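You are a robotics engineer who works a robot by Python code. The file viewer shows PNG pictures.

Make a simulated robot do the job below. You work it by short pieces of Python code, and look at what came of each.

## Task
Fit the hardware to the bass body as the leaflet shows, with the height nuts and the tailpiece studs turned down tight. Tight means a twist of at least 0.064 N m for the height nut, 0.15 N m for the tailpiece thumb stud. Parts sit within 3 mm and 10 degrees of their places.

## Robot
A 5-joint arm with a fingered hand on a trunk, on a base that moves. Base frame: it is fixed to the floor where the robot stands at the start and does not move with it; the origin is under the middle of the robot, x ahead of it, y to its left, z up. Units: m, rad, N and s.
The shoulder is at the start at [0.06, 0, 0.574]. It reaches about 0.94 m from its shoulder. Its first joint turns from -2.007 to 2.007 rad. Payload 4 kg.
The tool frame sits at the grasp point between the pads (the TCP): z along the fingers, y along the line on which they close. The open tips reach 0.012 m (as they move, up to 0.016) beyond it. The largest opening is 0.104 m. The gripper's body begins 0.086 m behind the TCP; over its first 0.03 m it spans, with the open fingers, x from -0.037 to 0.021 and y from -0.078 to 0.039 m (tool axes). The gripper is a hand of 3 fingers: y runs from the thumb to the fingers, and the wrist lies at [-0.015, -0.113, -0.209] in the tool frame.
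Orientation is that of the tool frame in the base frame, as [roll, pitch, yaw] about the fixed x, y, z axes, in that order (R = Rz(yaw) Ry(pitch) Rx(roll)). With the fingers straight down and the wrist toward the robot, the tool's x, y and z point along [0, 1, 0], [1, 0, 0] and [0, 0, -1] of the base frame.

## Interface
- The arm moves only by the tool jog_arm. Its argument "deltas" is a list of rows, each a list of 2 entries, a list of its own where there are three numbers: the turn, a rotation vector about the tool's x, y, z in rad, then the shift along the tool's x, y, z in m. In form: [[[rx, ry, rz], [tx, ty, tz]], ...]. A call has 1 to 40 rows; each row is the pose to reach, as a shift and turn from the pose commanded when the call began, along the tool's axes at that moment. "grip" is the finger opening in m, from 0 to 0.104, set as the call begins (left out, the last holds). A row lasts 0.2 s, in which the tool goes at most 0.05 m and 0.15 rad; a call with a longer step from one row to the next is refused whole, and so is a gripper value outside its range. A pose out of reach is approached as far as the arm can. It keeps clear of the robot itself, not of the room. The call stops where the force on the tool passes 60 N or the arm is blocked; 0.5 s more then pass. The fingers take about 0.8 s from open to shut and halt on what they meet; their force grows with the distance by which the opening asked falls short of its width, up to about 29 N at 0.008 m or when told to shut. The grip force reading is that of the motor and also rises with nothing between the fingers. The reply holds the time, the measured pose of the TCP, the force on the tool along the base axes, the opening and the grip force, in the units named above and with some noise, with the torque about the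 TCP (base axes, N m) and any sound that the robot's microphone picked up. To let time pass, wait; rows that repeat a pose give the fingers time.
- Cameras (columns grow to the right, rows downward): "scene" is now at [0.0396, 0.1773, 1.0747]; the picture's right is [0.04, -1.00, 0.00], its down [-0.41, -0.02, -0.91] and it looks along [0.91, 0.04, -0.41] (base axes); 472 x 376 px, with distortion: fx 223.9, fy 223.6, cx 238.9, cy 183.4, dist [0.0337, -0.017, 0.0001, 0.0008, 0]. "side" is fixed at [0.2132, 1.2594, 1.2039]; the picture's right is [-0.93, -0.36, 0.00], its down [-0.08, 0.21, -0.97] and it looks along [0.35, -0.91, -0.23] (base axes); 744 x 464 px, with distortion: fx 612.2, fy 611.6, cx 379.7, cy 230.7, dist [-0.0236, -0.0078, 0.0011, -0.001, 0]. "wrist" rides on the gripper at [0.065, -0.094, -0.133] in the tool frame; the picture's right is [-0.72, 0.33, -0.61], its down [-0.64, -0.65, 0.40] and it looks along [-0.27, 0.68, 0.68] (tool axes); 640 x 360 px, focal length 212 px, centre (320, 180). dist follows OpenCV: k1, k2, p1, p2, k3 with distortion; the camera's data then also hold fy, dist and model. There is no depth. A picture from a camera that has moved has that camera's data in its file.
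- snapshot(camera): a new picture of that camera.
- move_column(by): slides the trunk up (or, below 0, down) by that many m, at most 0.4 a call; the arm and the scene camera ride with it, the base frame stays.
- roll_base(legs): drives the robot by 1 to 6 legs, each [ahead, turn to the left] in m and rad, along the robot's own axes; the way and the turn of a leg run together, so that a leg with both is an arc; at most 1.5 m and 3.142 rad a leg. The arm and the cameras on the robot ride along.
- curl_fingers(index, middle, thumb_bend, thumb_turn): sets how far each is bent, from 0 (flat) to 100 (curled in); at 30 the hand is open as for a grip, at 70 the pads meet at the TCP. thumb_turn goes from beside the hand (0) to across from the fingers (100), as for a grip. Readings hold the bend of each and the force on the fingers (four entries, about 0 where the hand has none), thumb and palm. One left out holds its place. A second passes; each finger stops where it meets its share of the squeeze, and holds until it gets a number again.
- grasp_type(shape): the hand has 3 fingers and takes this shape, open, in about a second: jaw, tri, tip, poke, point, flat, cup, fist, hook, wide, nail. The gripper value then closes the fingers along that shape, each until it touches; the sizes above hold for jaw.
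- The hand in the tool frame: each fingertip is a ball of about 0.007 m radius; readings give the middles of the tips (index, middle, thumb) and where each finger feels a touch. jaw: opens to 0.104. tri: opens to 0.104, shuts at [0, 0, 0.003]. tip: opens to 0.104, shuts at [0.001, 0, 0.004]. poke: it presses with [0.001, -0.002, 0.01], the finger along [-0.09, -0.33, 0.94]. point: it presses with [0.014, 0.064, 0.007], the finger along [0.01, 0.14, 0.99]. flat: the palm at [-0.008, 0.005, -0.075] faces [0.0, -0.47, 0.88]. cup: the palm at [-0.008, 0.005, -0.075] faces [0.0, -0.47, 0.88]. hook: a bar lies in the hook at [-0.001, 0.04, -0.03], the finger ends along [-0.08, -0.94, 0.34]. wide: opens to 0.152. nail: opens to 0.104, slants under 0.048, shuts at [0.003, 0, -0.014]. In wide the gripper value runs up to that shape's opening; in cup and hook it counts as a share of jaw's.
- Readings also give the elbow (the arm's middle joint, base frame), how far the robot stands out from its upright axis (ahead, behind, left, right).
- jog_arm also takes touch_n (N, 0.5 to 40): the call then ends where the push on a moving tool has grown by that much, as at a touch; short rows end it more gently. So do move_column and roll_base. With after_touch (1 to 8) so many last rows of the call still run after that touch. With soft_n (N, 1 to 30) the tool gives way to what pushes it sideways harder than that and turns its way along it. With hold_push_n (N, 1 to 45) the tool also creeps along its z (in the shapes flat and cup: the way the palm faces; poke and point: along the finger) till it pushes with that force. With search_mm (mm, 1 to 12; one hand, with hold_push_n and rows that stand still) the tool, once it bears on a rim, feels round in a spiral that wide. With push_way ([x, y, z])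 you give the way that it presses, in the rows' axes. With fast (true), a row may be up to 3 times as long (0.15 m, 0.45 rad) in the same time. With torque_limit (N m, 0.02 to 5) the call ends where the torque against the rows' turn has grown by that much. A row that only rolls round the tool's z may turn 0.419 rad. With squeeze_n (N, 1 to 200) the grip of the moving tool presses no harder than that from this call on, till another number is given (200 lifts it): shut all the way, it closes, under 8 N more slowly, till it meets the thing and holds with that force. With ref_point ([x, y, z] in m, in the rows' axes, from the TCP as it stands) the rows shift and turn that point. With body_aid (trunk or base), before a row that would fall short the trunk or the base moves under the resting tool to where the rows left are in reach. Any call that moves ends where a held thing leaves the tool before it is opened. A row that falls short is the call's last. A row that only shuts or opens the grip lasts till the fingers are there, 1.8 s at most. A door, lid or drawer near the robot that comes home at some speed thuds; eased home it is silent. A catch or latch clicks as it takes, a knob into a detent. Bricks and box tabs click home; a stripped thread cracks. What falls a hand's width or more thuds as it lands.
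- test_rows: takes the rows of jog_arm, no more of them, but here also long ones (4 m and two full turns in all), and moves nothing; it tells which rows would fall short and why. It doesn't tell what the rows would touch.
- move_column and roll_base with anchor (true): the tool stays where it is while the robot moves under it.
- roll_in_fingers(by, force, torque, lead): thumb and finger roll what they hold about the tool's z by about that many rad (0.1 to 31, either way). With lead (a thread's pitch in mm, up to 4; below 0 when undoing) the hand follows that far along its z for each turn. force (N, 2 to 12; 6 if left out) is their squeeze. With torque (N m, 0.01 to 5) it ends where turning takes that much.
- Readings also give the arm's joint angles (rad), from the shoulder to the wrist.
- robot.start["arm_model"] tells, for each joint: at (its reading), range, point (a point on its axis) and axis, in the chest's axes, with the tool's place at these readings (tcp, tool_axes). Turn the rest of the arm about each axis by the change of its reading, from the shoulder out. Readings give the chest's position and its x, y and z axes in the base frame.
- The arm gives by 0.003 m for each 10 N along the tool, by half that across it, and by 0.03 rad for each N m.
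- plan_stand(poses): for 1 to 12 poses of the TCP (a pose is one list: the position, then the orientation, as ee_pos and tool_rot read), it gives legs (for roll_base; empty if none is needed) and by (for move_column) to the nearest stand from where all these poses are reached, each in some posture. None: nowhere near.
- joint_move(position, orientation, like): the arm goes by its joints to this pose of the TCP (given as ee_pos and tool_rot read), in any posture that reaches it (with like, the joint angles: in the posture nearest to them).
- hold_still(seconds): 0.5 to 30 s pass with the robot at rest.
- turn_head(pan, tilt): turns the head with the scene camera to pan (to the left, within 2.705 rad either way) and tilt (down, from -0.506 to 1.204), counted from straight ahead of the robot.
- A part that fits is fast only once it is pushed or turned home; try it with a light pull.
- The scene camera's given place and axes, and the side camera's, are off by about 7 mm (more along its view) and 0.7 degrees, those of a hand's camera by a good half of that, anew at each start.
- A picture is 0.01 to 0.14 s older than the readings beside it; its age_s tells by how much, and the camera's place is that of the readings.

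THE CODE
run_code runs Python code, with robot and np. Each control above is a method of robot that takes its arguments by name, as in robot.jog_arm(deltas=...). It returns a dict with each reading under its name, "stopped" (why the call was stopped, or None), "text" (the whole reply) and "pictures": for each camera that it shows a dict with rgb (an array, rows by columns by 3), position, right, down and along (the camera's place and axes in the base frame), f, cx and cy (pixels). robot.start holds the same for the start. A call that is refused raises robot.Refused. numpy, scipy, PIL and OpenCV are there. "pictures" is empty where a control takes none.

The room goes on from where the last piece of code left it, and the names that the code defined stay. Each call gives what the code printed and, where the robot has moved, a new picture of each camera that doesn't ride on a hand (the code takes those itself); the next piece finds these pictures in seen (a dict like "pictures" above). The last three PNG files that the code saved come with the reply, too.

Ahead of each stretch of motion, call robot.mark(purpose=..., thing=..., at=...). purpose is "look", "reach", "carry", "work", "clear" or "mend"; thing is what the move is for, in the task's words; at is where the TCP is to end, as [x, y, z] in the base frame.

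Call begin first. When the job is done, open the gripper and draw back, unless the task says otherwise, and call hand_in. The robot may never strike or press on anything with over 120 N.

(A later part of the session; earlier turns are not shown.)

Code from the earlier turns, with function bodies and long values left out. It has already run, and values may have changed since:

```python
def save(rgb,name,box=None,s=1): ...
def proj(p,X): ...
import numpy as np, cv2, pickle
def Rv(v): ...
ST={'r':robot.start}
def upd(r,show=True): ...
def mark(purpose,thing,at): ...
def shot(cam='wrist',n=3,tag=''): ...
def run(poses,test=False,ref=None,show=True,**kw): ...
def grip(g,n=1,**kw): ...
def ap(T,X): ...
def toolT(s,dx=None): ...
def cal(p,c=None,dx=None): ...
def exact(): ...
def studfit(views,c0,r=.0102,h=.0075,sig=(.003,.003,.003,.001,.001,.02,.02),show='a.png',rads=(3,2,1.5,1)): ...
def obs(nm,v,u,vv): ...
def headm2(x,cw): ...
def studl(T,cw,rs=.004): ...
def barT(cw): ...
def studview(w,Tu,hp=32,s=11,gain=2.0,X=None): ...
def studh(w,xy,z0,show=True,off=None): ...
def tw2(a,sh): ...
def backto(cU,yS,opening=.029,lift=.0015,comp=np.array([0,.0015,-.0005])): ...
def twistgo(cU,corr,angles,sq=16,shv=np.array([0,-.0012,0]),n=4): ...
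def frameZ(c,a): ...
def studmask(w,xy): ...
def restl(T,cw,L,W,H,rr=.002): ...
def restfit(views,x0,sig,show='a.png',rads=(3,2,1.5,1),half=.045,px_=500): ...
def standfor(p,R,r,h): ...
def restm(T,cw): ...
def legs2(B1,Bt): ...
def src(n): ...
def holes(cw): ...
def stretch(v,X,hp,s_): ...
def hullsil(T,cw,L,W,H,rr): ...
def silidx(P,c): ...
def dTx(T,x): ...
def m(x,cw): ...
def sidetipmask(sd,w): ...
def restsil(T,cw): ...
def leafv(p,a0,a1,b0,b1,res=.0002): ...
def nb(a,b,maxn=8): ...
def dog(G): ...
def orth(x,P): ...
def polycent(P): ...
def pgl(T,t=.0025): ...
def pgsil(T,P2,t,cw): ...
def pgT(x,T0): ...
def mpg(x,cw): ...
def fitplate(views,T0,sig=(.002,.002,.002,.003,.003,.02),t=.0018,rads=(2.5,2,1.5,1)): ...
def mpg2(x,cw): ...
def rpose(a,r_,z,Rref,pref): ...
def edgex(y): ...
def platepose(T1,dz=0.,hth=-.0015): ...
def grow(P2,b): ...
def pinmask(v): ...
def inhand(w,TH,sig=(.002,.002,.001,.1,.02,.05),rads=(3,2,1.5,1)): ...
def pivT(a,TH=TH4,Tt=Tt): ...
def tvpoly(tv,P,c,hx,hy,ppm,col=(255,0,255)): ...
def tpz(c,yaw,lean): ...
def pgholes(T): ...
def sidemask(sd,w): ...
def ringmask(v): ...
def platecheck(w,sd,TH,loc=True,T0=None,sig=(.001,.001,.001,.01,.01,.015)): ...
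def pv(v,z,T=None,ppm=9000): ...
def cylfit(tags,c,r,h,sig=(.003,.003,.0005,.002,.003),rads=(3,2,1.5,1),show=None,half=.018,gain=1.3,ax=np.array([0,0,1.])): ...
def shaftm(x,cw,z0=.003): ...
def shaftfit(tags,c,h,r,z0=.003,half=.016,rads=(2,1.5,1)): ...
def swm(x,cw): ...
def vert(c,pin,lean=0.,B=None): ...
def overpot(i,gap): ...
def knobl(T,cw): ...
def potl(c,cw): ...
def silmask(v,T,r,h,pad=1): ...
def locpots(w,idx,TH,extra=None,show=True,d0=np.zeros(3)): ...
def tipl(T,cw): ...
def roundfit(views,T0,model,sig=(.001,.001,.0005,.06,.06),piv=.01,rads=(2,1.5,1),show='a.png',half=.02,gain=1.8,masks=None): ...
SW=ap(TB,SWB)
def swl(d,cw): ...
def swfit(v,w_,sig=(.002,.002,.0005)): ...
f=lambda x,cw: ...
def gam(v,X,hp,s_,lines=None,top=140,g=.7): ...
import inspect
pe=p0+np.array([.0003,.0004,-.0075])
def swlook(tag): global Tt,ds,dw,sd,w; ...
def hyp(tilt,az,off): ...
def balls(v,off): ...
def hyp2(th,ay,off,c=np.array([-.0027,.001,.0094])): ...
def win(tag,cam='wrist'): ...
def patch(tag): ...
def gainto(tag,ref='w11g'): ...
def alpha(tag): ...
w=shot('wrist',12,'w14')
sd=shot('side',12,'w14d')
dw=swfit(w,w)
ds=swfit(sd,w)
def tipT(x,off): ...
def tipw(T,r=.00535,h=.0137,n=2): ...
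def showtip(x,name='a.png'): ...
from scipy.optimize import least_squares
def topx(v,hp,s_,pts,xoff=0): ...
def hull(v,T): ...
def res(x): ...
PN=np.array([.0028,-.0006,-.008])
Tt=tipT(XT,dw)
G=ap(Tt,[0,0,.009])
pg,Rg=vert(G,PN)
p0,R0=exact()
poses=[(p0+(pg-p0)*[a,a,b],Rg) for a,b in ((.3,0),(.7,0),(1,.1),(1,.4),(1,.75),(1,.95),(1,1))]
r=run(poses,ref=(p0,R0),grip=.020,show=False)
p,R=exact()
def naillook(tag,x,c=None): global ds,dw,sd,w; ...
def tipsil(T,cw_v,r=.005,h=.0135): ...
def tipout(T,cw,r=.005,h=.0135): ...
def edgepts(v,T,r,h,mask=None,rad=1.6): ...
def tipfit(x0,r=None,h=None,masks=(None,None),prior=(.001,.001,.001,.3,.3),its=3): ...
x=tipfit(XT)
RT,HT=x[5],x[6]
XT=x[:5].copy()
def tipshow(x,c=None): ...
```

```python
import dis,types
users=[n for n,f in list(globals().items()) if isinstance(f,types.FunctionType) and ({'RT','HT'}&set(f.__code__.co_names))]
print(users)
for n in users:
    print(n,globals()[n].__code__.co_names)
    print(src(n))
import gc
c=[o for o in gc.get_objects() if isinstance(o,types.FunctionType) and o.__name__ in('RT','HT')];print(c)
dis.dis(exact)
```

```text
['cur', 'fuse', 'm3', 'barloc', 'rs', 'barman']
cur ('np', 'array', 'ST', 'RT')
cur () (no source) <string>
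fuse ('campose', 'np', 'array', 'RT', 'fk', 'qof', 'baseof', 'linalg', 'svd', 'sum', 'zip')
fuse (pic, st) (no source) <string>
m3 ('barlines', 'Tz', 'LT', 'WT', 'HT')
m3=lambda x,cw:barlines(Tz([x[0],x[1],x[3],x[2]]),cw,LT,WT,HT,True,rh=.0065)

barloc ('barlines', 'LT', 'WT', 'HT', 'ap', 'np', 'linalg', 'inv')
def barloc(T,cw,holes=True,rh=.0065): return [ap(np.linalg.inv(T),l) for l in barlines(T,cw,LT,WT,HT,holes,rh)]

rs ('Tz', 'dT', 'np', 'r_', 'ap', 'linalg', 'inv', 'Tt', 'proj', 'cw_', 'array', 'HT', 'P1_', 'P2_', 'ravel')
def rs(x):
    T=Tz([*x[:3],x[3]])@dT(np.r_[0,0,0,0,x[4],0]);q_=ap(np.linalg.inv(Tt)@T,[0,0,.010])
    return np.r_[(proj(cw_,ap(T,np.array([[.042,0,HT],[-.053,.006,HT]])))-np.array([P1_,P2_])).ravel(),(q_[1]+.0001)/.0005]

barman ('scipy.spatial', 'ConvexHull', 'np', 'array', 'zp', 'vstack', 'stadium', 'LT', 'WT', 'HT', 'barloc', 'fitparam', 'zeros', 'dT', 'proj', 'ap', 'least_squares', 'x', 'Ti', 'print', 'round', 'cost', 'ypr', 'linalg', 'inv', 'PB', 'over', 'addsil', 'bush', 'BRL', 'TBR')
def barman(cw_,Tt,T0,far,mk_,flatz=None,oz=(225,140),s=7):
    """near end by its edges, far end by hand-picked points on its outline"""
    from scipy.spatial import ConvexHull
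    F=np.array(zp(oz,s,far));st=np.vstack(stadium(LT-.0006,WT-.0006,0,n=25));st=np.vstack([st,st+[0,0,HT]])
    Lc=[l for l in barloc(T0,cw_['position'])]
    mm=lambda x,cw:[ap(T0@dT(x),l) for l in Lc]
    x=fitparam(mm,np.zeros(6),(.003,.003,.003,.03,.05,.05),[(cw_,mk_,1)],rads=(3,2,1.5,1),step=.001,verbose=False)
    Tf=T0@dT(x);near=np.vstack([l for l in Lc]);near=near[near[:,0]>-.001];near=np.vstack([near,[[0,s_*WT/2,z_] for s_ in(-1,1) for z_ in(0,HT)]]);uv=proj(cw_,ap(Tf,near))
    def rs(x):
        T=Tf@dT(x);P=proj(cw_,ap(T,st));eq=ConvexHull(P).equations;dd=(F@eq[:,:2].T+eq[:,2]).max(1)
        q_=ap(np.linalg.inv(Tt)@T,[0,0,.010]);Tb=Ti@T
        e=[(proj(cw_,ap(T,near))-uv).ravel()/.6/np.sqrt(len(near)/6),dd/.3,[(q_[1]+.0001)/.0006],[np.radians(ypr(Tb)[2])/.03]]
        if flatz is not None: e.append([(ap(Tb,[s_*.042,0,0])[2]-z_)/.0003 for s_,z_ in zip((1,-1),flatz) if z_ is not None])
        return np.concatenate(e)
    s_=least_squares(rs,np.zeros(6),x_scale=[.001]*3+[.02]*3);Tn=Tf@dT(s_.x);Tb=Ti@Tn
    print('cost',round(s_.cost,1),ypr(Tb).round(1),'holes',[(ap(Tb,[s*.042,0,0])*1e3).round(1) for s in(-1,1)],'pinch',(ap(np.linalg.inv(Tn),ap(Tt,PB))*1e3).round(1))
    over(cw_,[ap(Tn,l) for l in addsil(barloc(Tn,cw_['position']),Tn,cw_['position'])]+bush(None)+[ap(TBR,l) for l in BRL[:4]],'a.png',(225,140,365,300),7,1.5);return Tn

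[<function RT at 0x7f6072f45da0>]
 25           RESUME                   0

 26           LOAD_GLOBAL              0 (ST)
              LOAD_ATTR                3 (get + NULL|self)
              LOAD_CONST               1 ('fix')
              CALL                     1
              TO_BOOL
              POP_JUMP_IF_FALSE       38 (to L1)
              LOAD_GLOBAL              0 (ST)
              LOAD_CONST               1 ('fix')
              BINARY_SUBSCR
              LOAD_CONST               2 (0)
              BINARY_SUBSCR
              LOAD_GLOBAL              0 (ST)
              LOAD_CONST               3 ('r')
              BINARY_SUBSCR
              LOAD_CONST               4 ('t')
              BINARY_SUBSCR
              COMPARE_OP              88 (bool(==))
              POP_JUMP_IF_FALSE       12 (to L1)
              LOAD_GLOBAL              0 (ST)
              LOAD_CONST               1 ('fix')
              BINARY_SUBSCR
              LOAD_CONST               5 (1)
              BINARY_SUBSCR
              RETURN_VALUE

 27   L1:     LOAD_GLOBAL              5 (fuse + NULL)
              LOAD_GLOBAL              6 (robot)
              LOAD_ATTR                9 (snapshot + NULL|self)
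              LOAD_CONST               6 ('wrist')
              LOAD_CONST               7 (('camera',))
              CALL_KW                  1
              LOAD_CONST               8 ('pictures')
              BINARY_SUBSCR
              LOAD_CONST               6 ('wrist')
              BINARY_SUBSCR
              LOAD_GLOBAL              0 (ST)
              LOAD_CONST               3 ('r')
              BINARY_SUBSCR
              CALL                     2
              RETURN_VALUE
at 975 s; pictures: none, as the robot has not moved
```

```python
RTIP,HTIP=.00526,.0137
RT=c[0]
def tipshow(x,c=None):
    Tw=toolT(w);pin=lambda o:[np.array([ap(Tw,PN+[0,-.008,0]),ap(Tw,PN+[0,.008,0])])+o,np.array([ap(Tw,PN+[-.004,0,0]),ap(Tw,PN+[.004,0,0])])+o]
    c=SW+[0,-.002,.002] if c is None else c
    A=gam(w,c,32,15,lambda cw:swl(dw,cw)[1:]+tipout(tipT(x,dw),cw,RTIP,HTIP)+pin(0),top=130);Bq=gam(sd,c,16,30,lambda cw:swl(ds,cw)[1:]+tipout(tipT(x,ds),cw,RTIP,HTIP)+pin(ds-dw),top=130)
    save(np.hstack([A,Bq]),'a.png');print('pinch - lever top',(ap(Tw,PN)-SW-dw)*1e3,' pinch in tip frame',ap(np.linalg.inv(tipT(x,dw)),ap(Tw,PN))*1e3)
def tiplook(tag,x0,**kw):
    global w,sd,dw,ds
    w=shot('wrist',6,tag);sd=shot('side',6,tag+'d');dw=swfit(w,w);ds=swfit(sd,w)
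    x=tipfit(x0,RTIP,HTIP,**kw);tipshow(x);return x
# check that the helpers still stand
print([n for n in ('run','grip','vert','exact','fuse','fk','ik','spin','go','jgo','roll','planto','pathcheck','cylfit','locpots','overpot','sinkgrip','brief','upd','mark','shot','save','cal','proj','ap','Rv','Rz','rv','Rtool','planeerr','retime','jpath','handclear','tipmask','handmask','silmask','fitparam','cyl','knobl','potl','topview','zoom') if not callable(globals().get(n))])
def needed(fn,seen):
    def names(co):
        s=set(i.argval for i in dis.get_instructions(co) if i.opname=='LOAD_GLOBAL')
        for k in co.co_consts:
            if isinstance(k,types.CodeType): s|=names(k)
        return s
    for n in names(fn.__code__):
        if n in seen or n not in globals(): continue
        seen[n]=globals()[n]
        if isinstance(seen[n],types.FunctionType) and seen[n].__globals__ is globals(): needed(seen[n],seen)
    return seen
seen={}
for n in ('run','grip','vert','exact','go','jgo','roll','planto','pathcheck','cylfit','locpots','overpot','sinkgrip','standinfo','baseclear','topview','swfit','bodyfit'): needed(globals()[n],seen)
print({n:(type(v_).__name__, np.shape(v_) if isinstance(v_,np.ndarray) else '') for n,v_ in seen.items() if not isinstance(v_,(types.FunctionType,types.ModuleType))})
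print([n for n in seen if n in ('a','b','d','g','A','Bq','u','v','x0','y0','patch','alpha','res','hull','o','x','pw','ps','G','t','c','im','big','cs','ims','rows','cols','th','ay','tilt','ft','st','prev','win','hyp','balls','topx','needed','seen','users','HT','Bg','Xc','PN')])
```

```text
[]
{'Rot': ('type', ''), 'ST': ('dict', ''), 'JI': ('list', ''), 'KNOWN': ('tuple', ''), 'LOG': ('list', ''), 'robot': ('Robot', ''), 'W_T': ('ndarray', (3,)), 'A_T': ('ndarray', (3,)), 'CAMR': ('ndarray', (3, 3)), 'CAMP': ('ndarray', (3,)), 'Slerp': ('type', ''), 'RG': ('ndarray', (5, 2)), 'FOOT': ('ndarray', (8, 2)), 'POSTS': ('ndarray', (8, 3)), 'CAL': ('dict', ''), 'TAG': ('dict', ''), 'S': ('dict', ''), 'tt2': ('ndarray', (41,)), 'POTB': ('ndarray', (3, 3)), 'TB': ('ndarray', (4, 4)), 'KB': ('ndarray', (3,)), 'SW': ('ndarray', (3,)), 'BIAS': ('dict', ''), 'RAD': ('dict', ''), 'BM': ('dict', ''), 'TB0': ('ndarray', (4, 4))}
[]
at 975 s; pictures: none, as the robot has not moved
```

```python
p0,R0=exact()
pe=p0+np.array([.0013,-.0006,-.0009])
mark('mend','switch tip',pe)
r=run([(pe,R0)]*2,ref=(p0,R0),show=False)
p,R=exact();print((p-p0)*1e3)
r=grip(0,n=3,squeeze_n=6)
print(r['text'])
XT2=tiplook('w16',XT)
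```

```text
[ 0.9093 -1.6457 -1.4341]
t 978.0 F [1.0, -1.3, 3.0] T [0.02, 0.01, 0.01] gap 0.0053 gf 3.6 ff [4.3, 0.0, 0.1, 0.0, 2.9] q [1.232 0.768 1.192 0.538 0.002] B [-0.0206  0.6328  1.1315  0.9721]
   >> mean force: [0.08, -0.36, 0.5] | touch: [[0.0018, 0.0028, -0.0099], -, [0.0012, -0.0067, -0.0117]]
   tips [[0.0022, 0.0079, -0.0138], [-0.0096, -0.0043, -0.0538], [0.0034, -0.0134, -0.0161]] ff [4.3, 0.0, 0.1, 0.0, 2.9, 0.0]
t: 978.0
ee_pos: [0.7209, 0.6299, 0.8806]
tool_rot: [-3.14, -0.002, 1.47]
contact_force: [1.0, -1.3, 3.0]
mean force: [0.08, -0.36, 0.5]
torque: [0.02, 0.01, 0.01]
finger_gap: 0.0053
grip_force: 3.6
shape: nail
bend: [75.0, 97.0, 50.0, 100.0]
finger forces: [4.3, 0.0, 0.1, 0.0, 2.9, 0.0]
fingertips: [[0.0022, 0.0079, -0.0138], [-0.0096, -0.0043, -0.0538], [0.0034, -0.0134, -0.0161]]
touch: [[0.0018, 0.0028, -0.0099], -, [0.0012, -0.0067, -0.0117]]
joint angles: [1.232, 0.768, 0.0, 1.192, 0.0, 0.538, 0.002]
elbow: [0.2665, 0.6588, 1.1884]
joints allow a turn about the tool's z of: [0.0, 0.0]
trunk travel left (down, up): [-0.485, 0.505]
robot x, y, heading: [-0.0204, 0.6352, 1.131]
stands out: [0.355, 0.286, 0.326, 0.723]
chest position: [-0.0206, 0.6328, 0.9721]
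chest axes: [[0.4253, 0.9051, 0.0002], [-0.9051, 0.4253, 0.0001], [0.0, -0.0002, 1.0]]
head pan, tilt: [0.002, 1.203]
Traceback (most recent call last):
  File "code388", line 5, in swfit
    x=fitparam(f,np.zeros(4),list(sig)+[.0005],[(cal(v),M,1)],rads=(2,1.5,1),step=.0008);return x[:3]
  File "code418", line 12, in edgepts
    L=tipout(T,cal(v)['position'],r,h)[0];uv=proj(cal(v),L);seg=np.r_[0,np.cumsum(np.linalg.norm(np.diff(uv,axis=0),axis=1))]
      ~~~~~~^^^^^^^^^^^^^^^^^^^^^^^^^^
  File "code418", line 6, in tipout
    P=tipsil(T,None,r,h);d=T[:3,3]+T[:3,2]*.007-cw;d/=np.linalg.norm(d);e1=np.cross(d,[0,0,1.]);e1/=np.linalg.norm(e1);e2=np.cross(d,e1)
  File "code418", line 3, in tipsil
    P=np.vstack([np.c_[rr*np.cos(t),rr*np.sin(t),z+0*t] for rr,z in((r,0),(r,h),(r*.8,h+.0011),(r*.4,h+.0018))])
                       ~~^~~~~~~~~~
ValueError: operands could not be broadcast together with shapes (4,4) (48,)
at 978 s; pictures: scene, side
```

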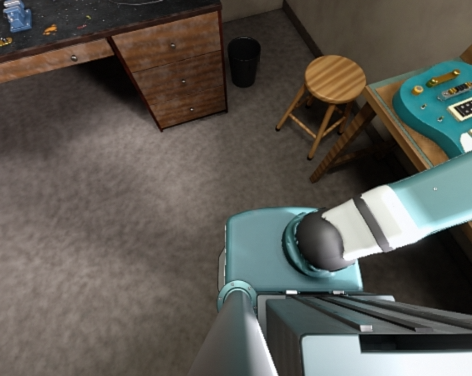

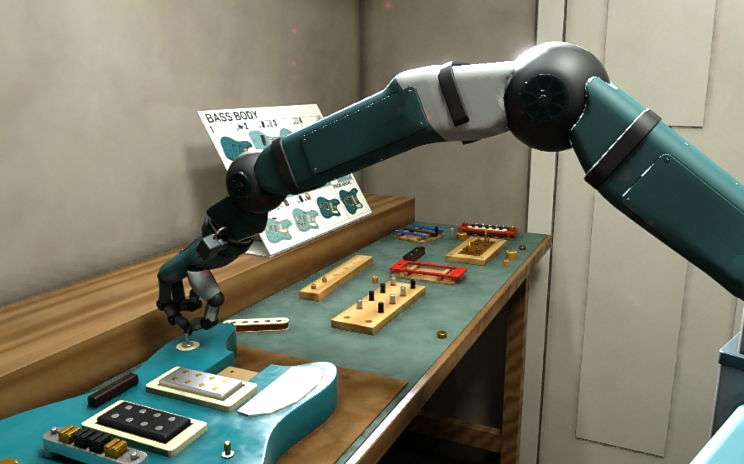

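```python
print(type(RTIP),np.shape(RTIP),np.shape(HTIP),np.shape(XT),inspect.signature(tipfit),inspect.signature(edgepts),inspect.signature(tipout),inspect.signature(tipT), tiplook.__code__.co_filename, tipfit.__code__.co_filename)
print(src('swfit'))
import traceback
try: tipfit(XT,RTIP,HTIP)
except Exception: traceback.print_exc()
```

```text
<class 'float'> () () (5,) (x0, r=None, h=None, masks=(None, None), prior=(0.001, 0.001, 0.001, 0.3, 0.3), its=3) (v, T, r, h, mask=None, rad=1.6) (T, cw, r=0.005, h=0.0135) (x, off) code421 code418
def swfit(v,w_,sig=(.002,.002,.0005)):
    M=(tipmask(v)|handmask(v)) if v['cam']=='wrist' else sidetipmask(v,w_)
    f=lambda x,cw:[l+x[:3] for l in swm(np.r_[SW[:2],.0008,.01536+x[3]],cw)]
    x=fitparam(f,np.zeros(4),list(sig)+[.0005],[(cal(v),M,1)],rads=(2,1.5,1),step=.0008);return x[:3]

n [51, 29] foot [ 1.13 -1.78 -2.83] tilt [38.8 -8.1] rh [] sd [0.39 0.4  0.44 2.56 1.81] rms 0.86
at 978 s; pictures: none, as the robot has not moved
```

```python
c=[o for o in gc.get_objects() if isinstance(o,types.FunctionType) and o.__name__=='edgepts'];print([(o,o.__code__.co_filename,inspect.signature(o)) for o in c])
print([n for n in ('tipsil','tipout','tipfit','tipshow','tipT','tipw','showtip','naillook','tiplook','swlook','gainto') if n in seen])
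```

```text
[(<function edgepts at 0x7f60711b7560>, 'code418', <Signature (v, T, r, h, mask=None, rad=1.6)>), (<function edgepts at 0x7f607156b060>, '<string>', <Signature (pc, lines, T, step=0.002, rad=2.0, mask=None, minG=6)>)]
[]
at 978 s; pictures: none, as the robot has not moved
```

```python
tipedges=c[0];edgepts=c[1]
def fingermask(v,Tw,off,rad=.0082):
    M=np.zeros(np.shape(v['rgb'])[:2],np.uint8);ft=np.array(ST['r']['fingertips']);c_=cal(v)
    for i,sg in ((0,1),(2,-1)):
        for k in np.linspace(0,.02,8):
            X=ap(Tw,ft[i]+k*np.array([0,sg*.87,-.5 if i==0 else -.35]))+off;uv=proj(c_,X)[0];rp=rad*v['f']/((X-c_['position'])@np.array(c_['along']))
            cv2.circle(M,(int(round(uv[0]*16)),int(round(uv[1]*16))),int(rp*16*1.03),1,-1,shift=4)
    return M>0
def tipfit(x0,r,h,prior=(.001,.001,.001,.3,.3),its=3):
    x=np.array(x0,float);x00=x.copy();Tw=toolT(w);masks=[fingermask(w,Tw,0),fingermask(sd,Tw,ds-dw)]
    for it in range(its):
        E=[tipedges(v,tipT(x,o),r,h,mask=m,rad=2.2 if it==0 else 1.5) for v,o,m in zip((w,sd),(dw,ds),masks)]
        def res_(x):
            out=[]
            for v,o,e in zip((w,sd),(dw,ds),E):
                H=proj(cal(v),tipout(tipT(x,o),cal(v)['position'],r,h)[0]).astype(np.float32)
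                out+=[cv2.pointPolygonTest(H,tuple(map(float,p)),True)/.35 for p in e]
            return np.r_[out,(x[:5]-x00[:5])/prior]
        st=np.array([1e-4,1e-4,1e-4,.01,.01])
        o_=least_squares(res_,x,x_scale=st*10,loss='soft_l1',jac=lambda x:np.array([(res_(x+d)-res_(x-d))/(2*d.sum()) for d in np.diag(st)]).T);x=o_.x
    sg=np.sqrt(np.diag(np.linalg.inv(o_.jac.T@o_.jac)))
    print('n',[len(e) for e in E],'foot',np.round(x[:3]*1e3,2),'tilt',np.round(np.degrees(x[3:5]),1),'sd',np.round(np.r_[sg[:3]*1e3,np.degrees(sg[3:5])],2),'rms',np.sqrt(np.mean(o_.fun**2)).round(2))
    return x
XT2=tiplook('w16',XT+[0,0,0,0,-.15])
```

```text
n 90 med px 0.07 x [ 0.57  0.13  0.   -0.16] +- [0.29 0.23 0.49 0.08]
   n 118 med px 0.12 x [ 0.32 -0.18  0.04 -0.21] +- [0.66 0.8  0.43 0.1 ]
n [37, 21] foot [ 0.03 -0.51 -2.14] tilt [40.1 -6.6] sd [0.38 0.38 0.44 2.44 1.99] rms 0.68
pinch - lever top [ 0.0897 -6.6869  4.3876]  pinch in tip frame [ 0.9912 -0.5356  8.9163]
at 978 s; pictures: a.png
```

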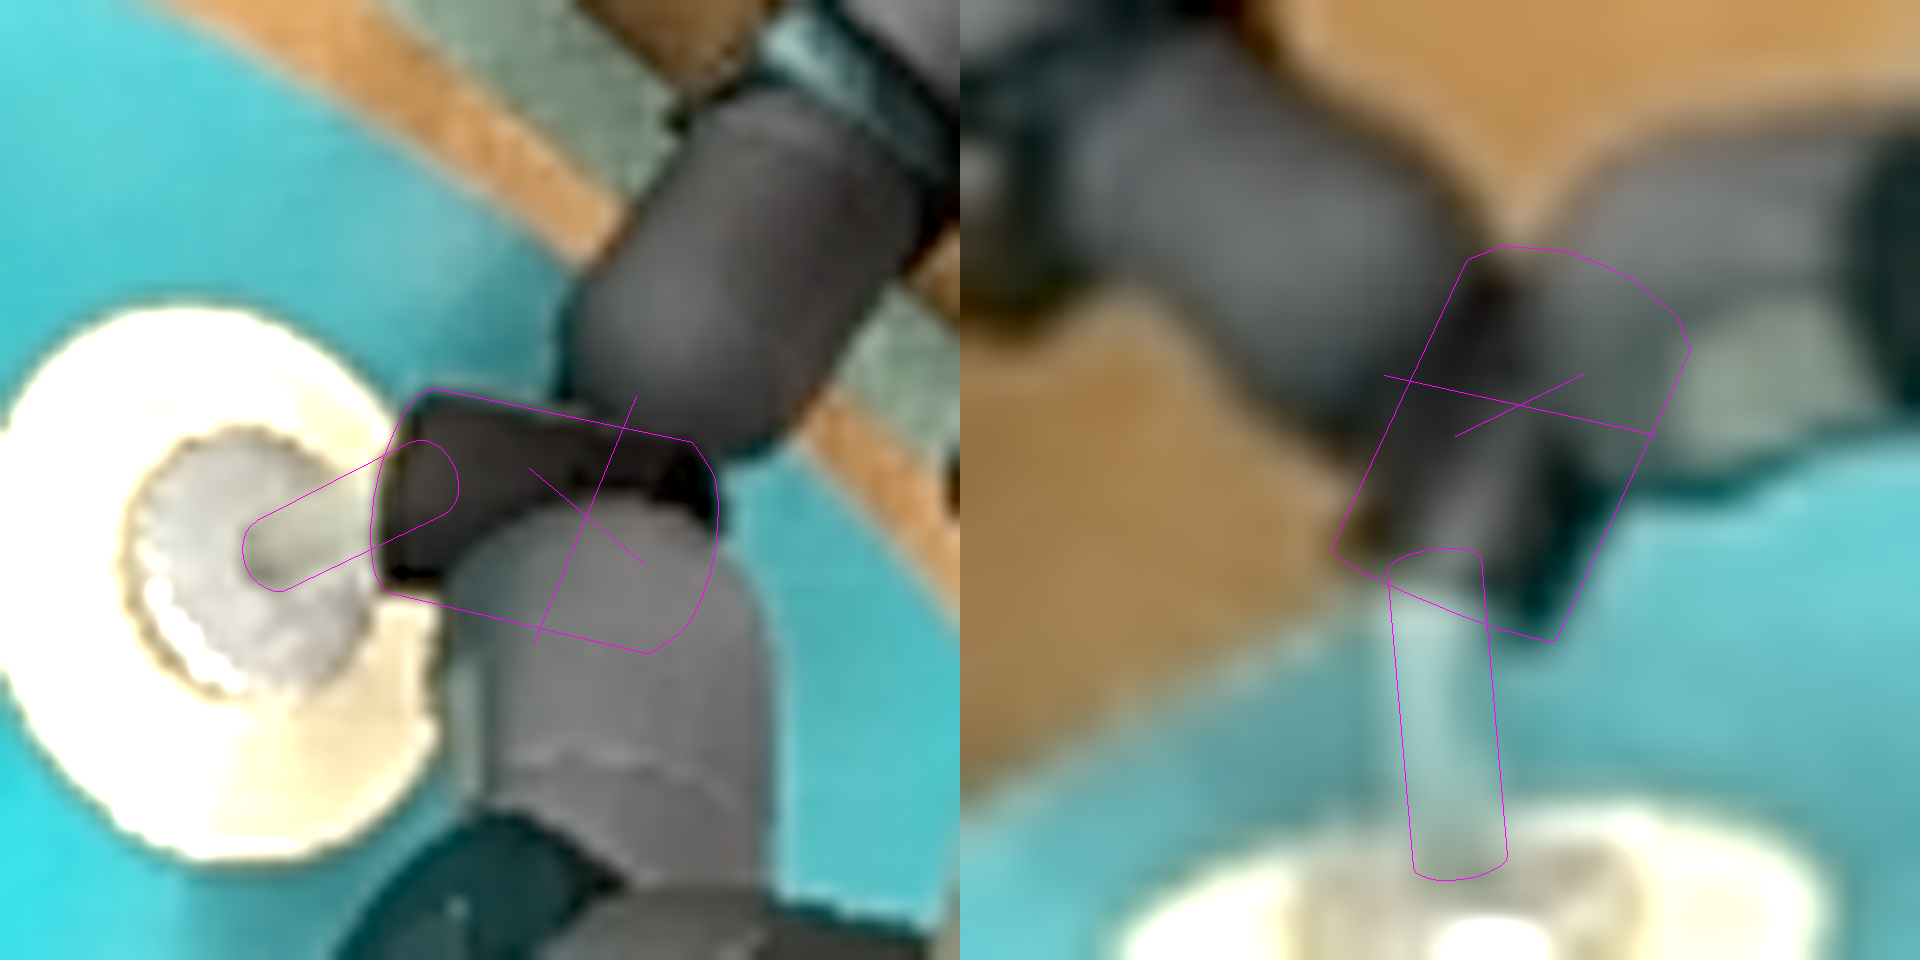

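```python
PN=np.array([.0015,-.0019,-.0108])
p0,R0=exact();C0=SW+dw+[0,0,-.0021];q0=p0+R0@PN-C0;L0=np.linalg.norm(q0);print(q0*1e3,L0*1e3)
axr=np.cross(q0,[0,0,1.]);ang=np.arcsin(np.linalg.norm(axr)/L0);axr/=np.linalg.norm(axr)
poses=[vert(C0+Rv(axr*ang*k)@q0*(1-.0005/L0*min(1,2*k)),PN) for k in (.1,.24,.4,.56,.72,.86,.96,1)]
mark('mend','switch tip',poses[-1][0])
r=run(poses,ref=(p0,R0),touch_n=4.5,show=False)
print(r['text']);p,R=exact();print((p-poses[-1][0])*1e3)
XT3=tiplook('w17',np.array([0,0,-.0021,0,0]))
```

```text
[-1.3319 -7.8526  9.2877] 12.235151395078079
t: 979.9
ee_pos: [0.7231, 0.6369, 0.8822]
tool_rot: [3.136, 0.0, 1.479]
contact_force: [-0.7, -1.9, 1.4]
torque: [0.02, -0.01, 0.0]
finger_gap: 0.0053
grip_force: 5.7
shape: nail
bend: [75.0, 100.0, 50.0, 100.0]
finger forces: [6.5, 0.0, 0.1, 0.0, 7.0, 0.1]
fingertips: [[0.0022, 0.0079, -0.0138], [-0.0089, -0.0014, -0.0582], [0.0018, -0.0119, -0.0143]]
touch: [[-0.0002, 0.0026, -0.009], -, [0.0, -0.0077, -0.0104]]
joint angles: [1.222, 0.764, 0.0, 1.194, 0.0, 0.532, 0.0]
elbow: [0.2651, 0.6636, 1.1911]
joints allow a turn about the tool's z of: [0.0, 0.0]
trunk travel left (down, up): [-0.485, 0.505]
robot x, y, heading: [-0.0204, 0.6352, 1.131]
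stands out: [0.36, 0.286, 0.326, 0.721]
chest position: [-0.0206, 0.6328, 0.972]
chest axes: [[0.4251, 0.9051, 0.0002], [-0.9051, 0.4251, 0.0], [-0.0001, -0.0002, 1.0]]
head pan, tilt: [0.002, 1.203]
[-0.2468 -0.6276 -0.1156]
   n 79 med px 0.10 x [ 0.35  0.44 -0.03 -0.3 ] +- [0.29 0.26 0.49 0.09]
   n 118 med px 0.11 x [ 0.34 -0.18  0.04 -0.22] +- [0.66 0.8  0.43 0.1 ]
n [30, 26] foot [ 0.44 -0.52 -2.28] tilt [ 2.5 -9.4] sd [0.21 0.17 0.48 4.54 4.45] rms 0.41
pinch - lever top [-0.0809 -0.9328  9.5414]  pinch in tip frame [ 1.4206  0.1095 11.7557]
at 980 s; pictures: scene, side, a.png
```

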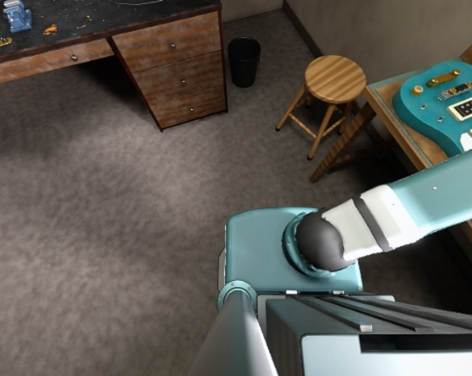

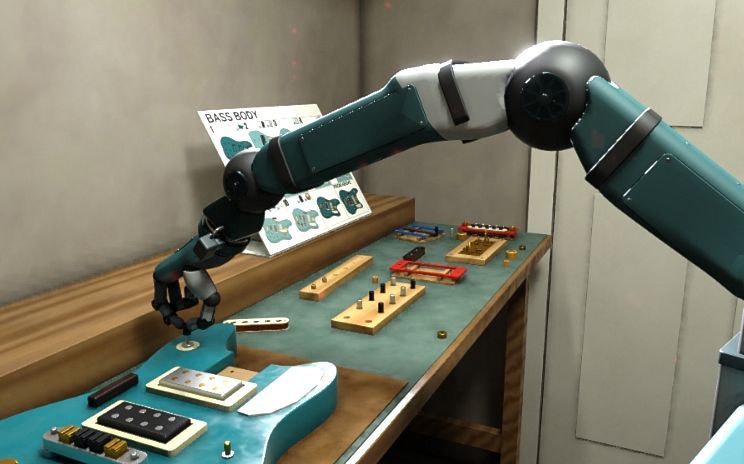

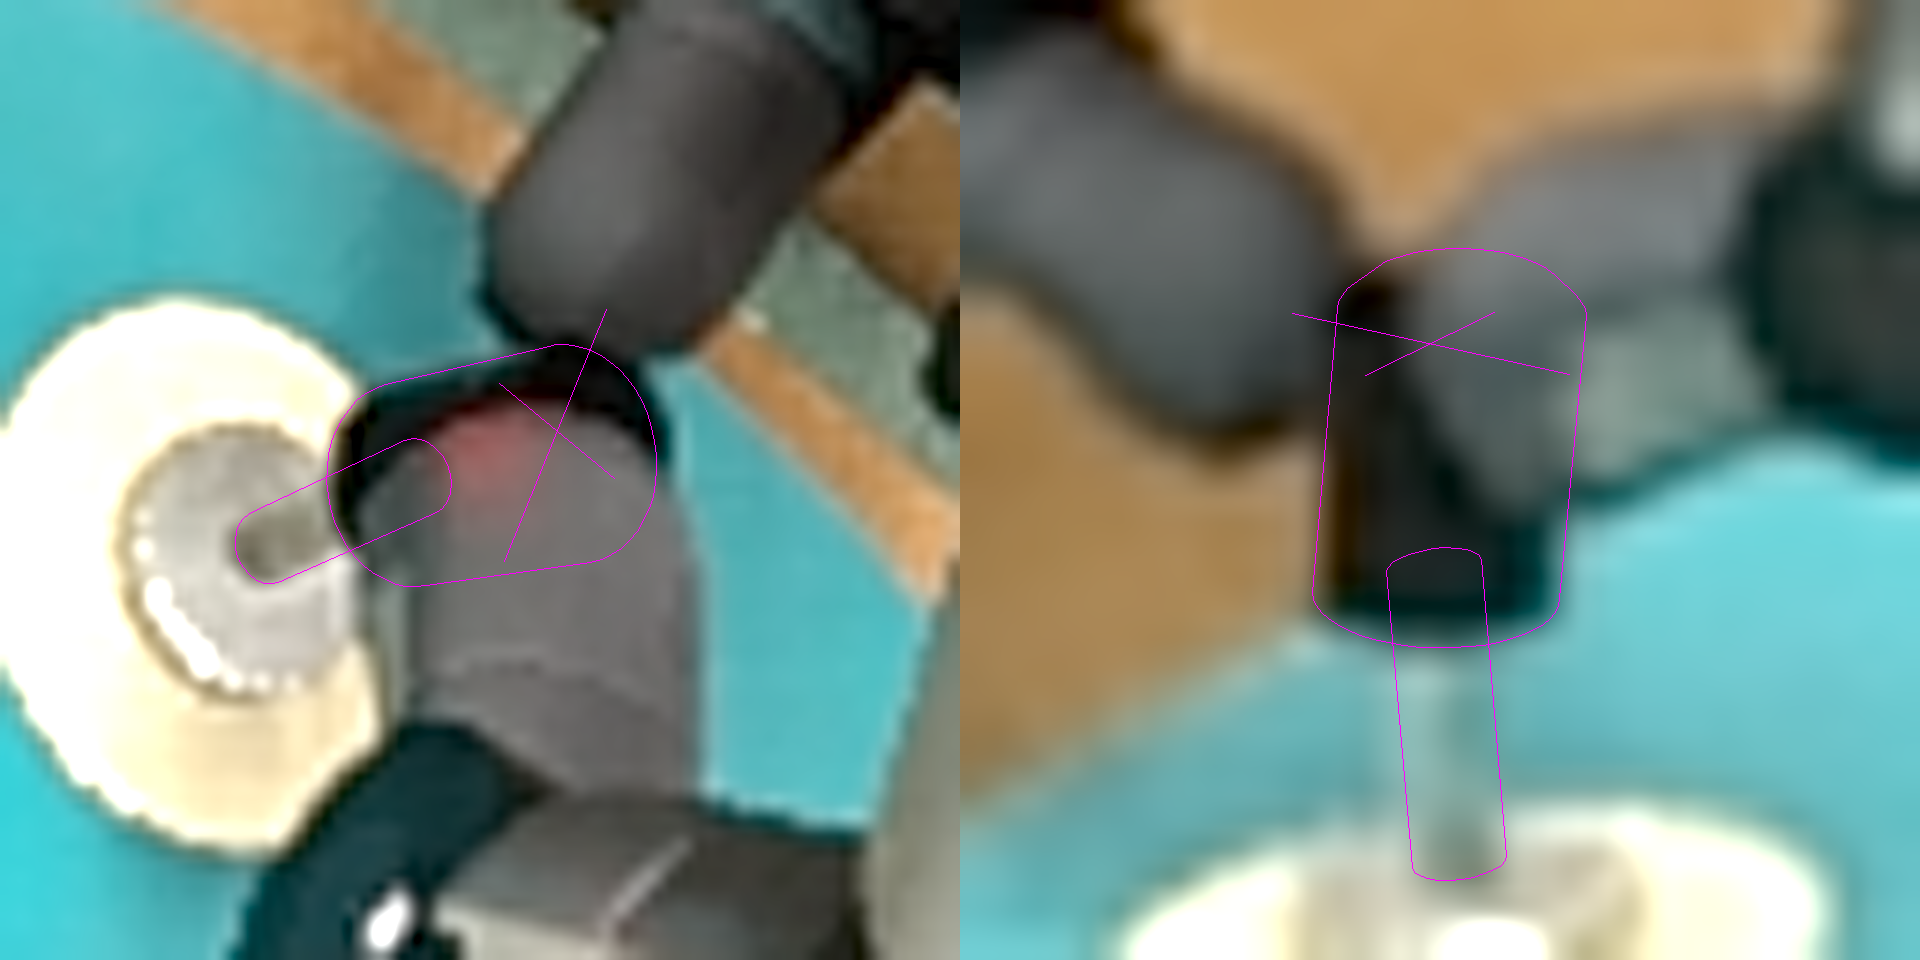

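```python
p0,R0=exact()
pe=p0+np.array([.0009,.0021,0])
mark('mend','switch tip',pe)
r=run([(p0+(pe-p0)*k,R0) for k in (.5,1,1)],ref=(p0,R0),show=False)
print(r['text']);p,R=exact();print((p-p0)*1e3)
XT3=tiplook('w18',np.array([0,0,-.0021,0,0]))
```

```text
t: 980.6
ee_pos: [0.7246, 0.6391, 0.8822]
tool_rot: [3.136, -0.002, 1.482]
contact_force: [-1.8, -1.5, 2.7]
torque: [-0.01, 0.02, 0.02]
finger_gap: 0.0053
grip_force: 6.2
shape: nail
bend: [75.0, 100.0, 50.0, 100.0]
finger forces: [7.0, 0.0, 0.0, 0.0, 8.3, 0.1]
fingertips: [[0.0022, 0.0079, -0.0138], [-0.0089, -0.0014, -0.0582], [0.0018, -0.0119, -0.0143]]
touch: [[-0.0002, 0.0038, -0.0085], -, [0.0, -0.0074, -0.0101]]
joint angles: [1.22, 0.766, 0.0, 1.19, 0.0, 0.532, 0.003]
elbow: [0.2619, 0.664, 1.1915]
joints allow a turn about the tool's z of: [0.0, 0.0]
trunk travel left (down, up): [-0.485, 0.505]
robot x, y, heading: [-0.0204, 0.6352, 1.131]
stands out: [0.362, 0.286, 0.326, 0.72]
chest position: [-0.0208, 0.6328, 0.9721]
chest axes: [[0.4252, 0.9051, 0.0003], [-0.9051, 0.4252, -0.0001], [-0.0002, -0.0002, 1.0]]
head pan, tilt: [0.002, 1.203]
[ 1.1913  1.5835 -0.0094]
   n 75 med px 0.08 x [ 1.1   0.1   0.02 -0.2 ] +- [0.29 0.27 0.49 0.09]
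   n 118 med px 0.10 x [ 0.39 -0.19  0.05 -0.25] +- [0.66 0.8  0.43 0.1 ]
n [31, 26] foot [ 0.16 -0.11 -3.29] tilt [3.4 3. ] sd [0.22 0.18 0.29 1.67 2.32] rms 0.41
pinch - lever top [0.3488 0.9705 9.485 ]  pinch in tip frame [-0.4739  1.8344 12.6849]
at 981 s; pictures: scene, side, a.png
```

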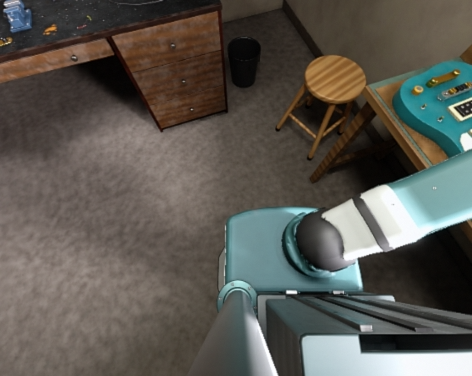

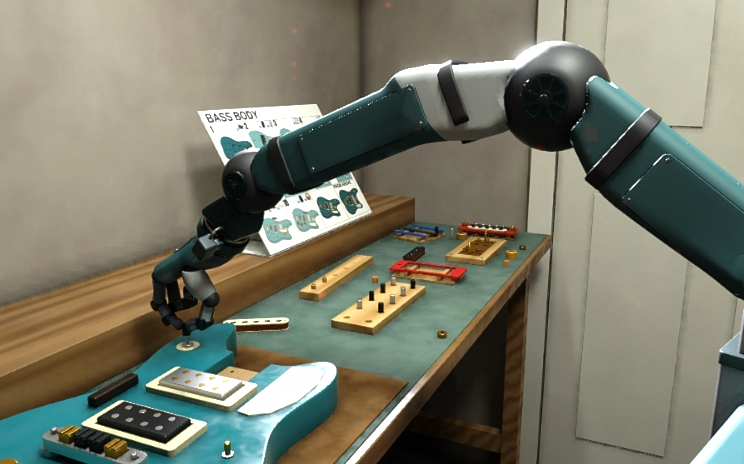

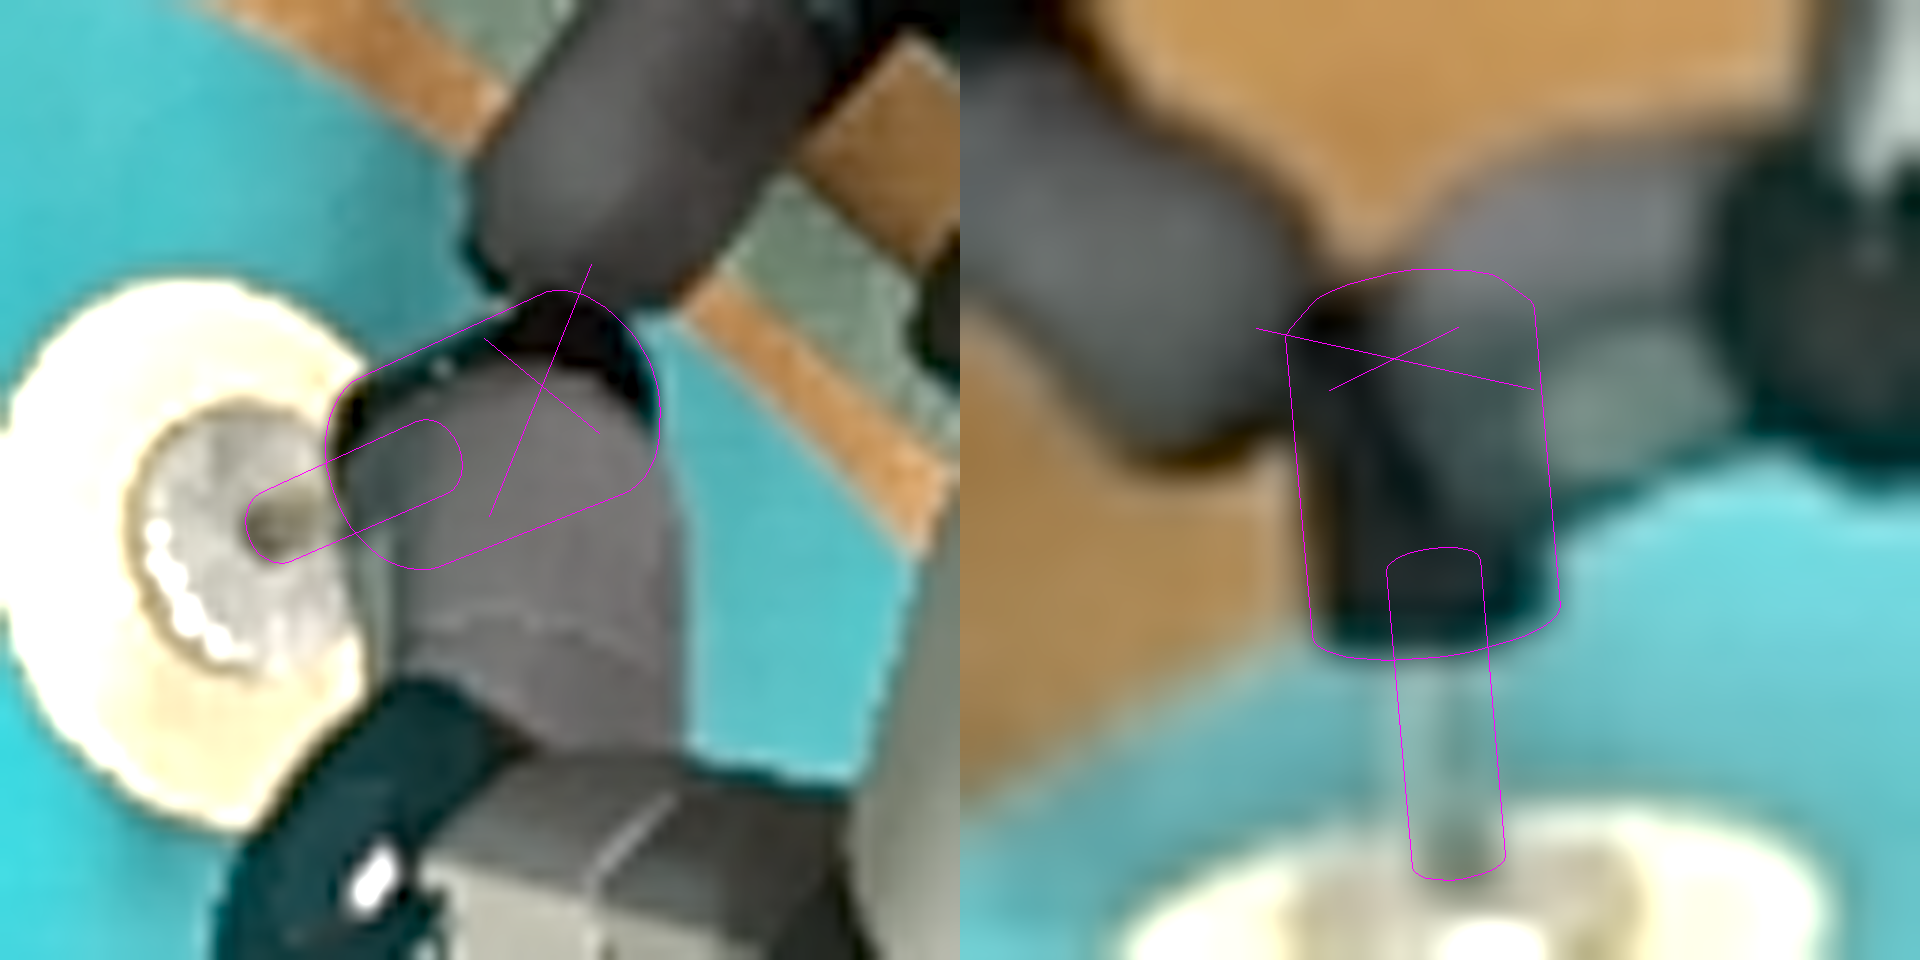

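```python
p0,R0=exact()
pe=p0+np.array([-.001,-.0008,-.008])
mark('work','switch tip',pe)
r=run([(p0+(pe-p0)*[min(1,k/3),min(1,k/3),k/9],R0) for k in range(1,10)],ref=(p0,R0),touch_n=6,show=False)
print(r['text']);p,R=exact();print((p-p0)*1e3)
XT4=tiplook('w19',np.array([0,0,-.0033+(p-p0)[2]*.7,0,0]),prior=(.0005,.0005,.003,.3,.3))
```

```text
t: 982.8
ee_pos: [0.7219, 0.64, 0.8771]
tool_rot: [3.132, -0.002, 1.479]
contact_force: [2.4, -2.4, 5.4]
torque: [0.02, -0.01, -0.01]
finger_gap: 0.0061
grip_force: 6.0
shape: nail
bend: [75.0, 100.0, 50.0, 100.0]
finger forces: [7.8, 0.1, 0.0, 0.0, 6.0, 0.1]
fingertips: [[0.0037, 0.0086, -0.0141], [-0.0094, -0.0021, -0.0586], [0.0031, -0.0138, -0.0143]]
touch: [[-0.0002, 0.0033, -0.0093], -, [0.0009, -0.0075, -0.0121]]
joint angles: [1.218, 0.768, 0.0, 1.203, 0.0, 0.517, 0.003]
elbow: [0.2619, 0.664, 1.1915]
joints allow a turn about the tool's z of: [0.0, 0.0]
trunk travel left (down, up): [-0.485, 0.505]
robot x, y, heading: [-0.0204, 0.6352, 1.131]
stands out: [0.362, 0.286, 0.326, 0.72]
chest position: [-0.0207, 0.6328, 0.972]
chest axes: [[0.4252, 0.9051, 0.0003], [-0.9051, 0.4252, 0.0], [-0.0001, -0.0003, 1.0]]
head pan, tilt: [0.002, 1.203]
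[-1.1284  1.1381 -5.1099]
   n 67 med px 0.06 x [ 0.35  0.77 -0.02 -0.11] +- [0.31 0.29 0.49 0.11]
   n 115 med px 0.10 x [ 0.36 -0.17  0.04 -0.23] +- [0.66 0.8  0.43 0.1 ]
n [34, 23] foot [-0.15  0.39 -7.18] tilt [ 2.4 -0.2] sd [0.25 0.2  0.27 1.49 2.  ] rms 0.45
pinch - lever top [-0.0491  1.4405  4.4109]  pinch in tip frame [ 0.1394  1.5321 11.5386]
at 983 s; pictures: scene, side, a.png
```

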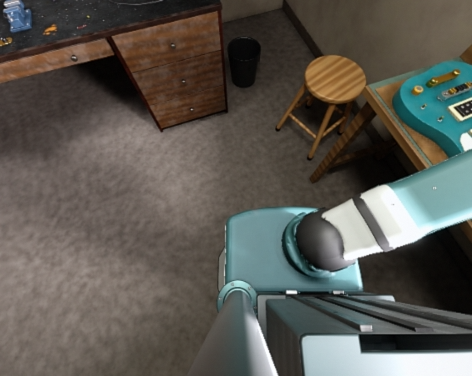

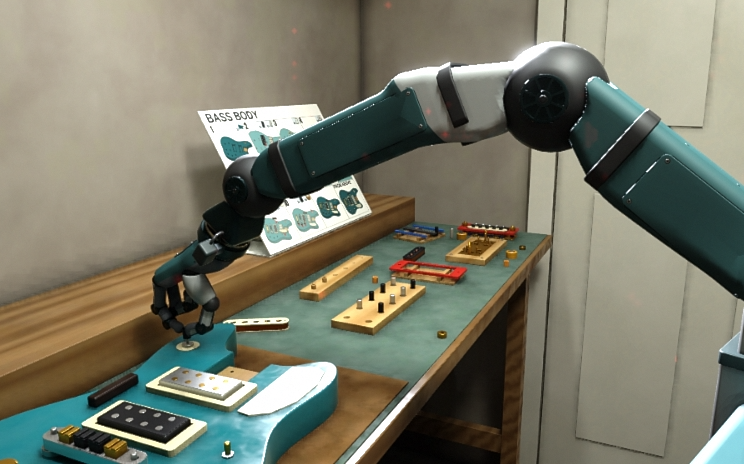

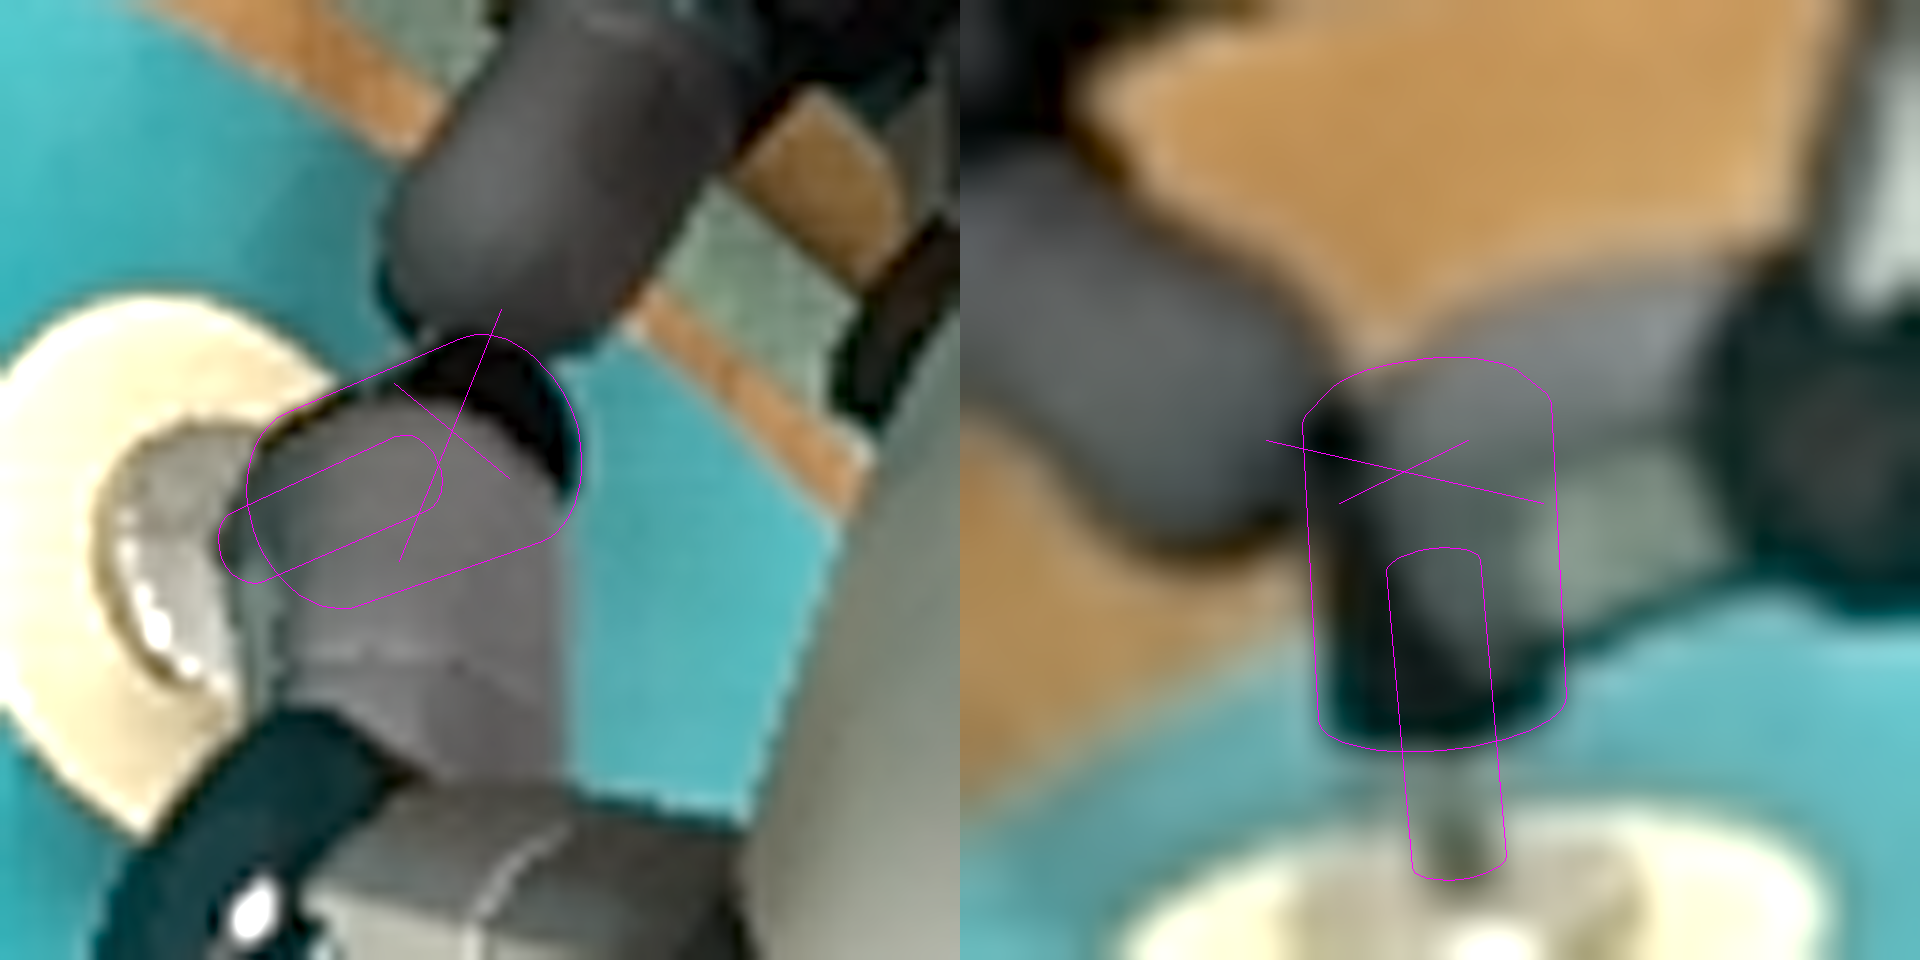

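```python
p0,R0=exact()
pe=p0+np.array([.0006,-.0014,-.010])
mark('work','switch tip',p0+[0,0,-.004])
r=run([(p0+(pe-p0)*[min(1,k/2),min(1,k/2),k/9],R0) for k in range(1,10)],ref=(p0,R0),touch_n=8,grip=0,squeeze_n=11,show=False)
print(r['text']);p,R=exact();print((p-p0)*1e3)
XT5=tiplook('w20',np.array([0,0,-.0072+(p-p0)[2]*.7,0,0]),prior=(.0005,.0005,.003,.3,.3))
```

```text
t: 984.5
ee_pos: [0.7212, 0.6387, 0.8746]
tool_rot: [3.135, -0.001, 1.482]
contact_force: [-1.6, 0.8, 3.8]
torque: [0.0, -0.03, -0.01]
finger_gap: 0.0054
grip_force: 11.0
shape: nail
bend: [75.0, 100.0, 50.0, 100.0]
finger forces: [9.6, 0.0, 0.1, 0.0, 12.1, 0.0]
fingertips: [[0.0045, 0.0084, -0.0138], [-0.0086, -0.0018, -0.059], [0.0025, -0.0146, -0.0143]]
touch: [[0.0013, 0.0017, -0.0094], -, [0.0015, -0.0075, -0.0095]]
joint angles: [1.22, 0.777, 0.0, 1.197, 0.0, 0.517, 0.002]
elbow: [0.2694, 0.6651, 1.1857]
joints allow a turn about the tool's z of: [0.0, 0.0]
trunk travel left (down, up): [-0.485, 0.505]
robot x, y, heading: [-0.0204, 0.6352, 1.131]
stands out: [0.362, 0.286, 0.326, 0.72]
chest position: [-0.0209, 0.633, 0.972]
chest axes: [[0.4251, 0.9052, 0.0001], [-0.9052, 0.4251, -0.0004], [-0.0004, 0.0, 1.0]]
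head pan, tilt: [0.002, 1.203]
heard: snap
stopped in row 6: the force on the tool changed by as much as was asked; the commanded pose now lies on the row's line, as far along as the tool got
[ 0.2996 -1.5835 -2.7377]
   n 68 med px 0.06 x [ 0.21 -0.11 -0.   -0.15] +- [0.31 0.29 0.49 0.12]
   n 118 med px 0.10 x [ 0.39 -0.26  0.06 -0.21] +- [0.66 0.8  0.43 0.1 ]
n [40, 27] foot [  0.16   0.44 -10.86] tilt [6.9 1.5] sd [0.23 0.2  0.31 1.8  2.21] rms 0.68
pinch - lever top [0.4115 0.7505 1.6564]  pinch in tip frame [-0.0663  1.819  12.3944]
at 985 s; pictures: scene, side, a.png
```

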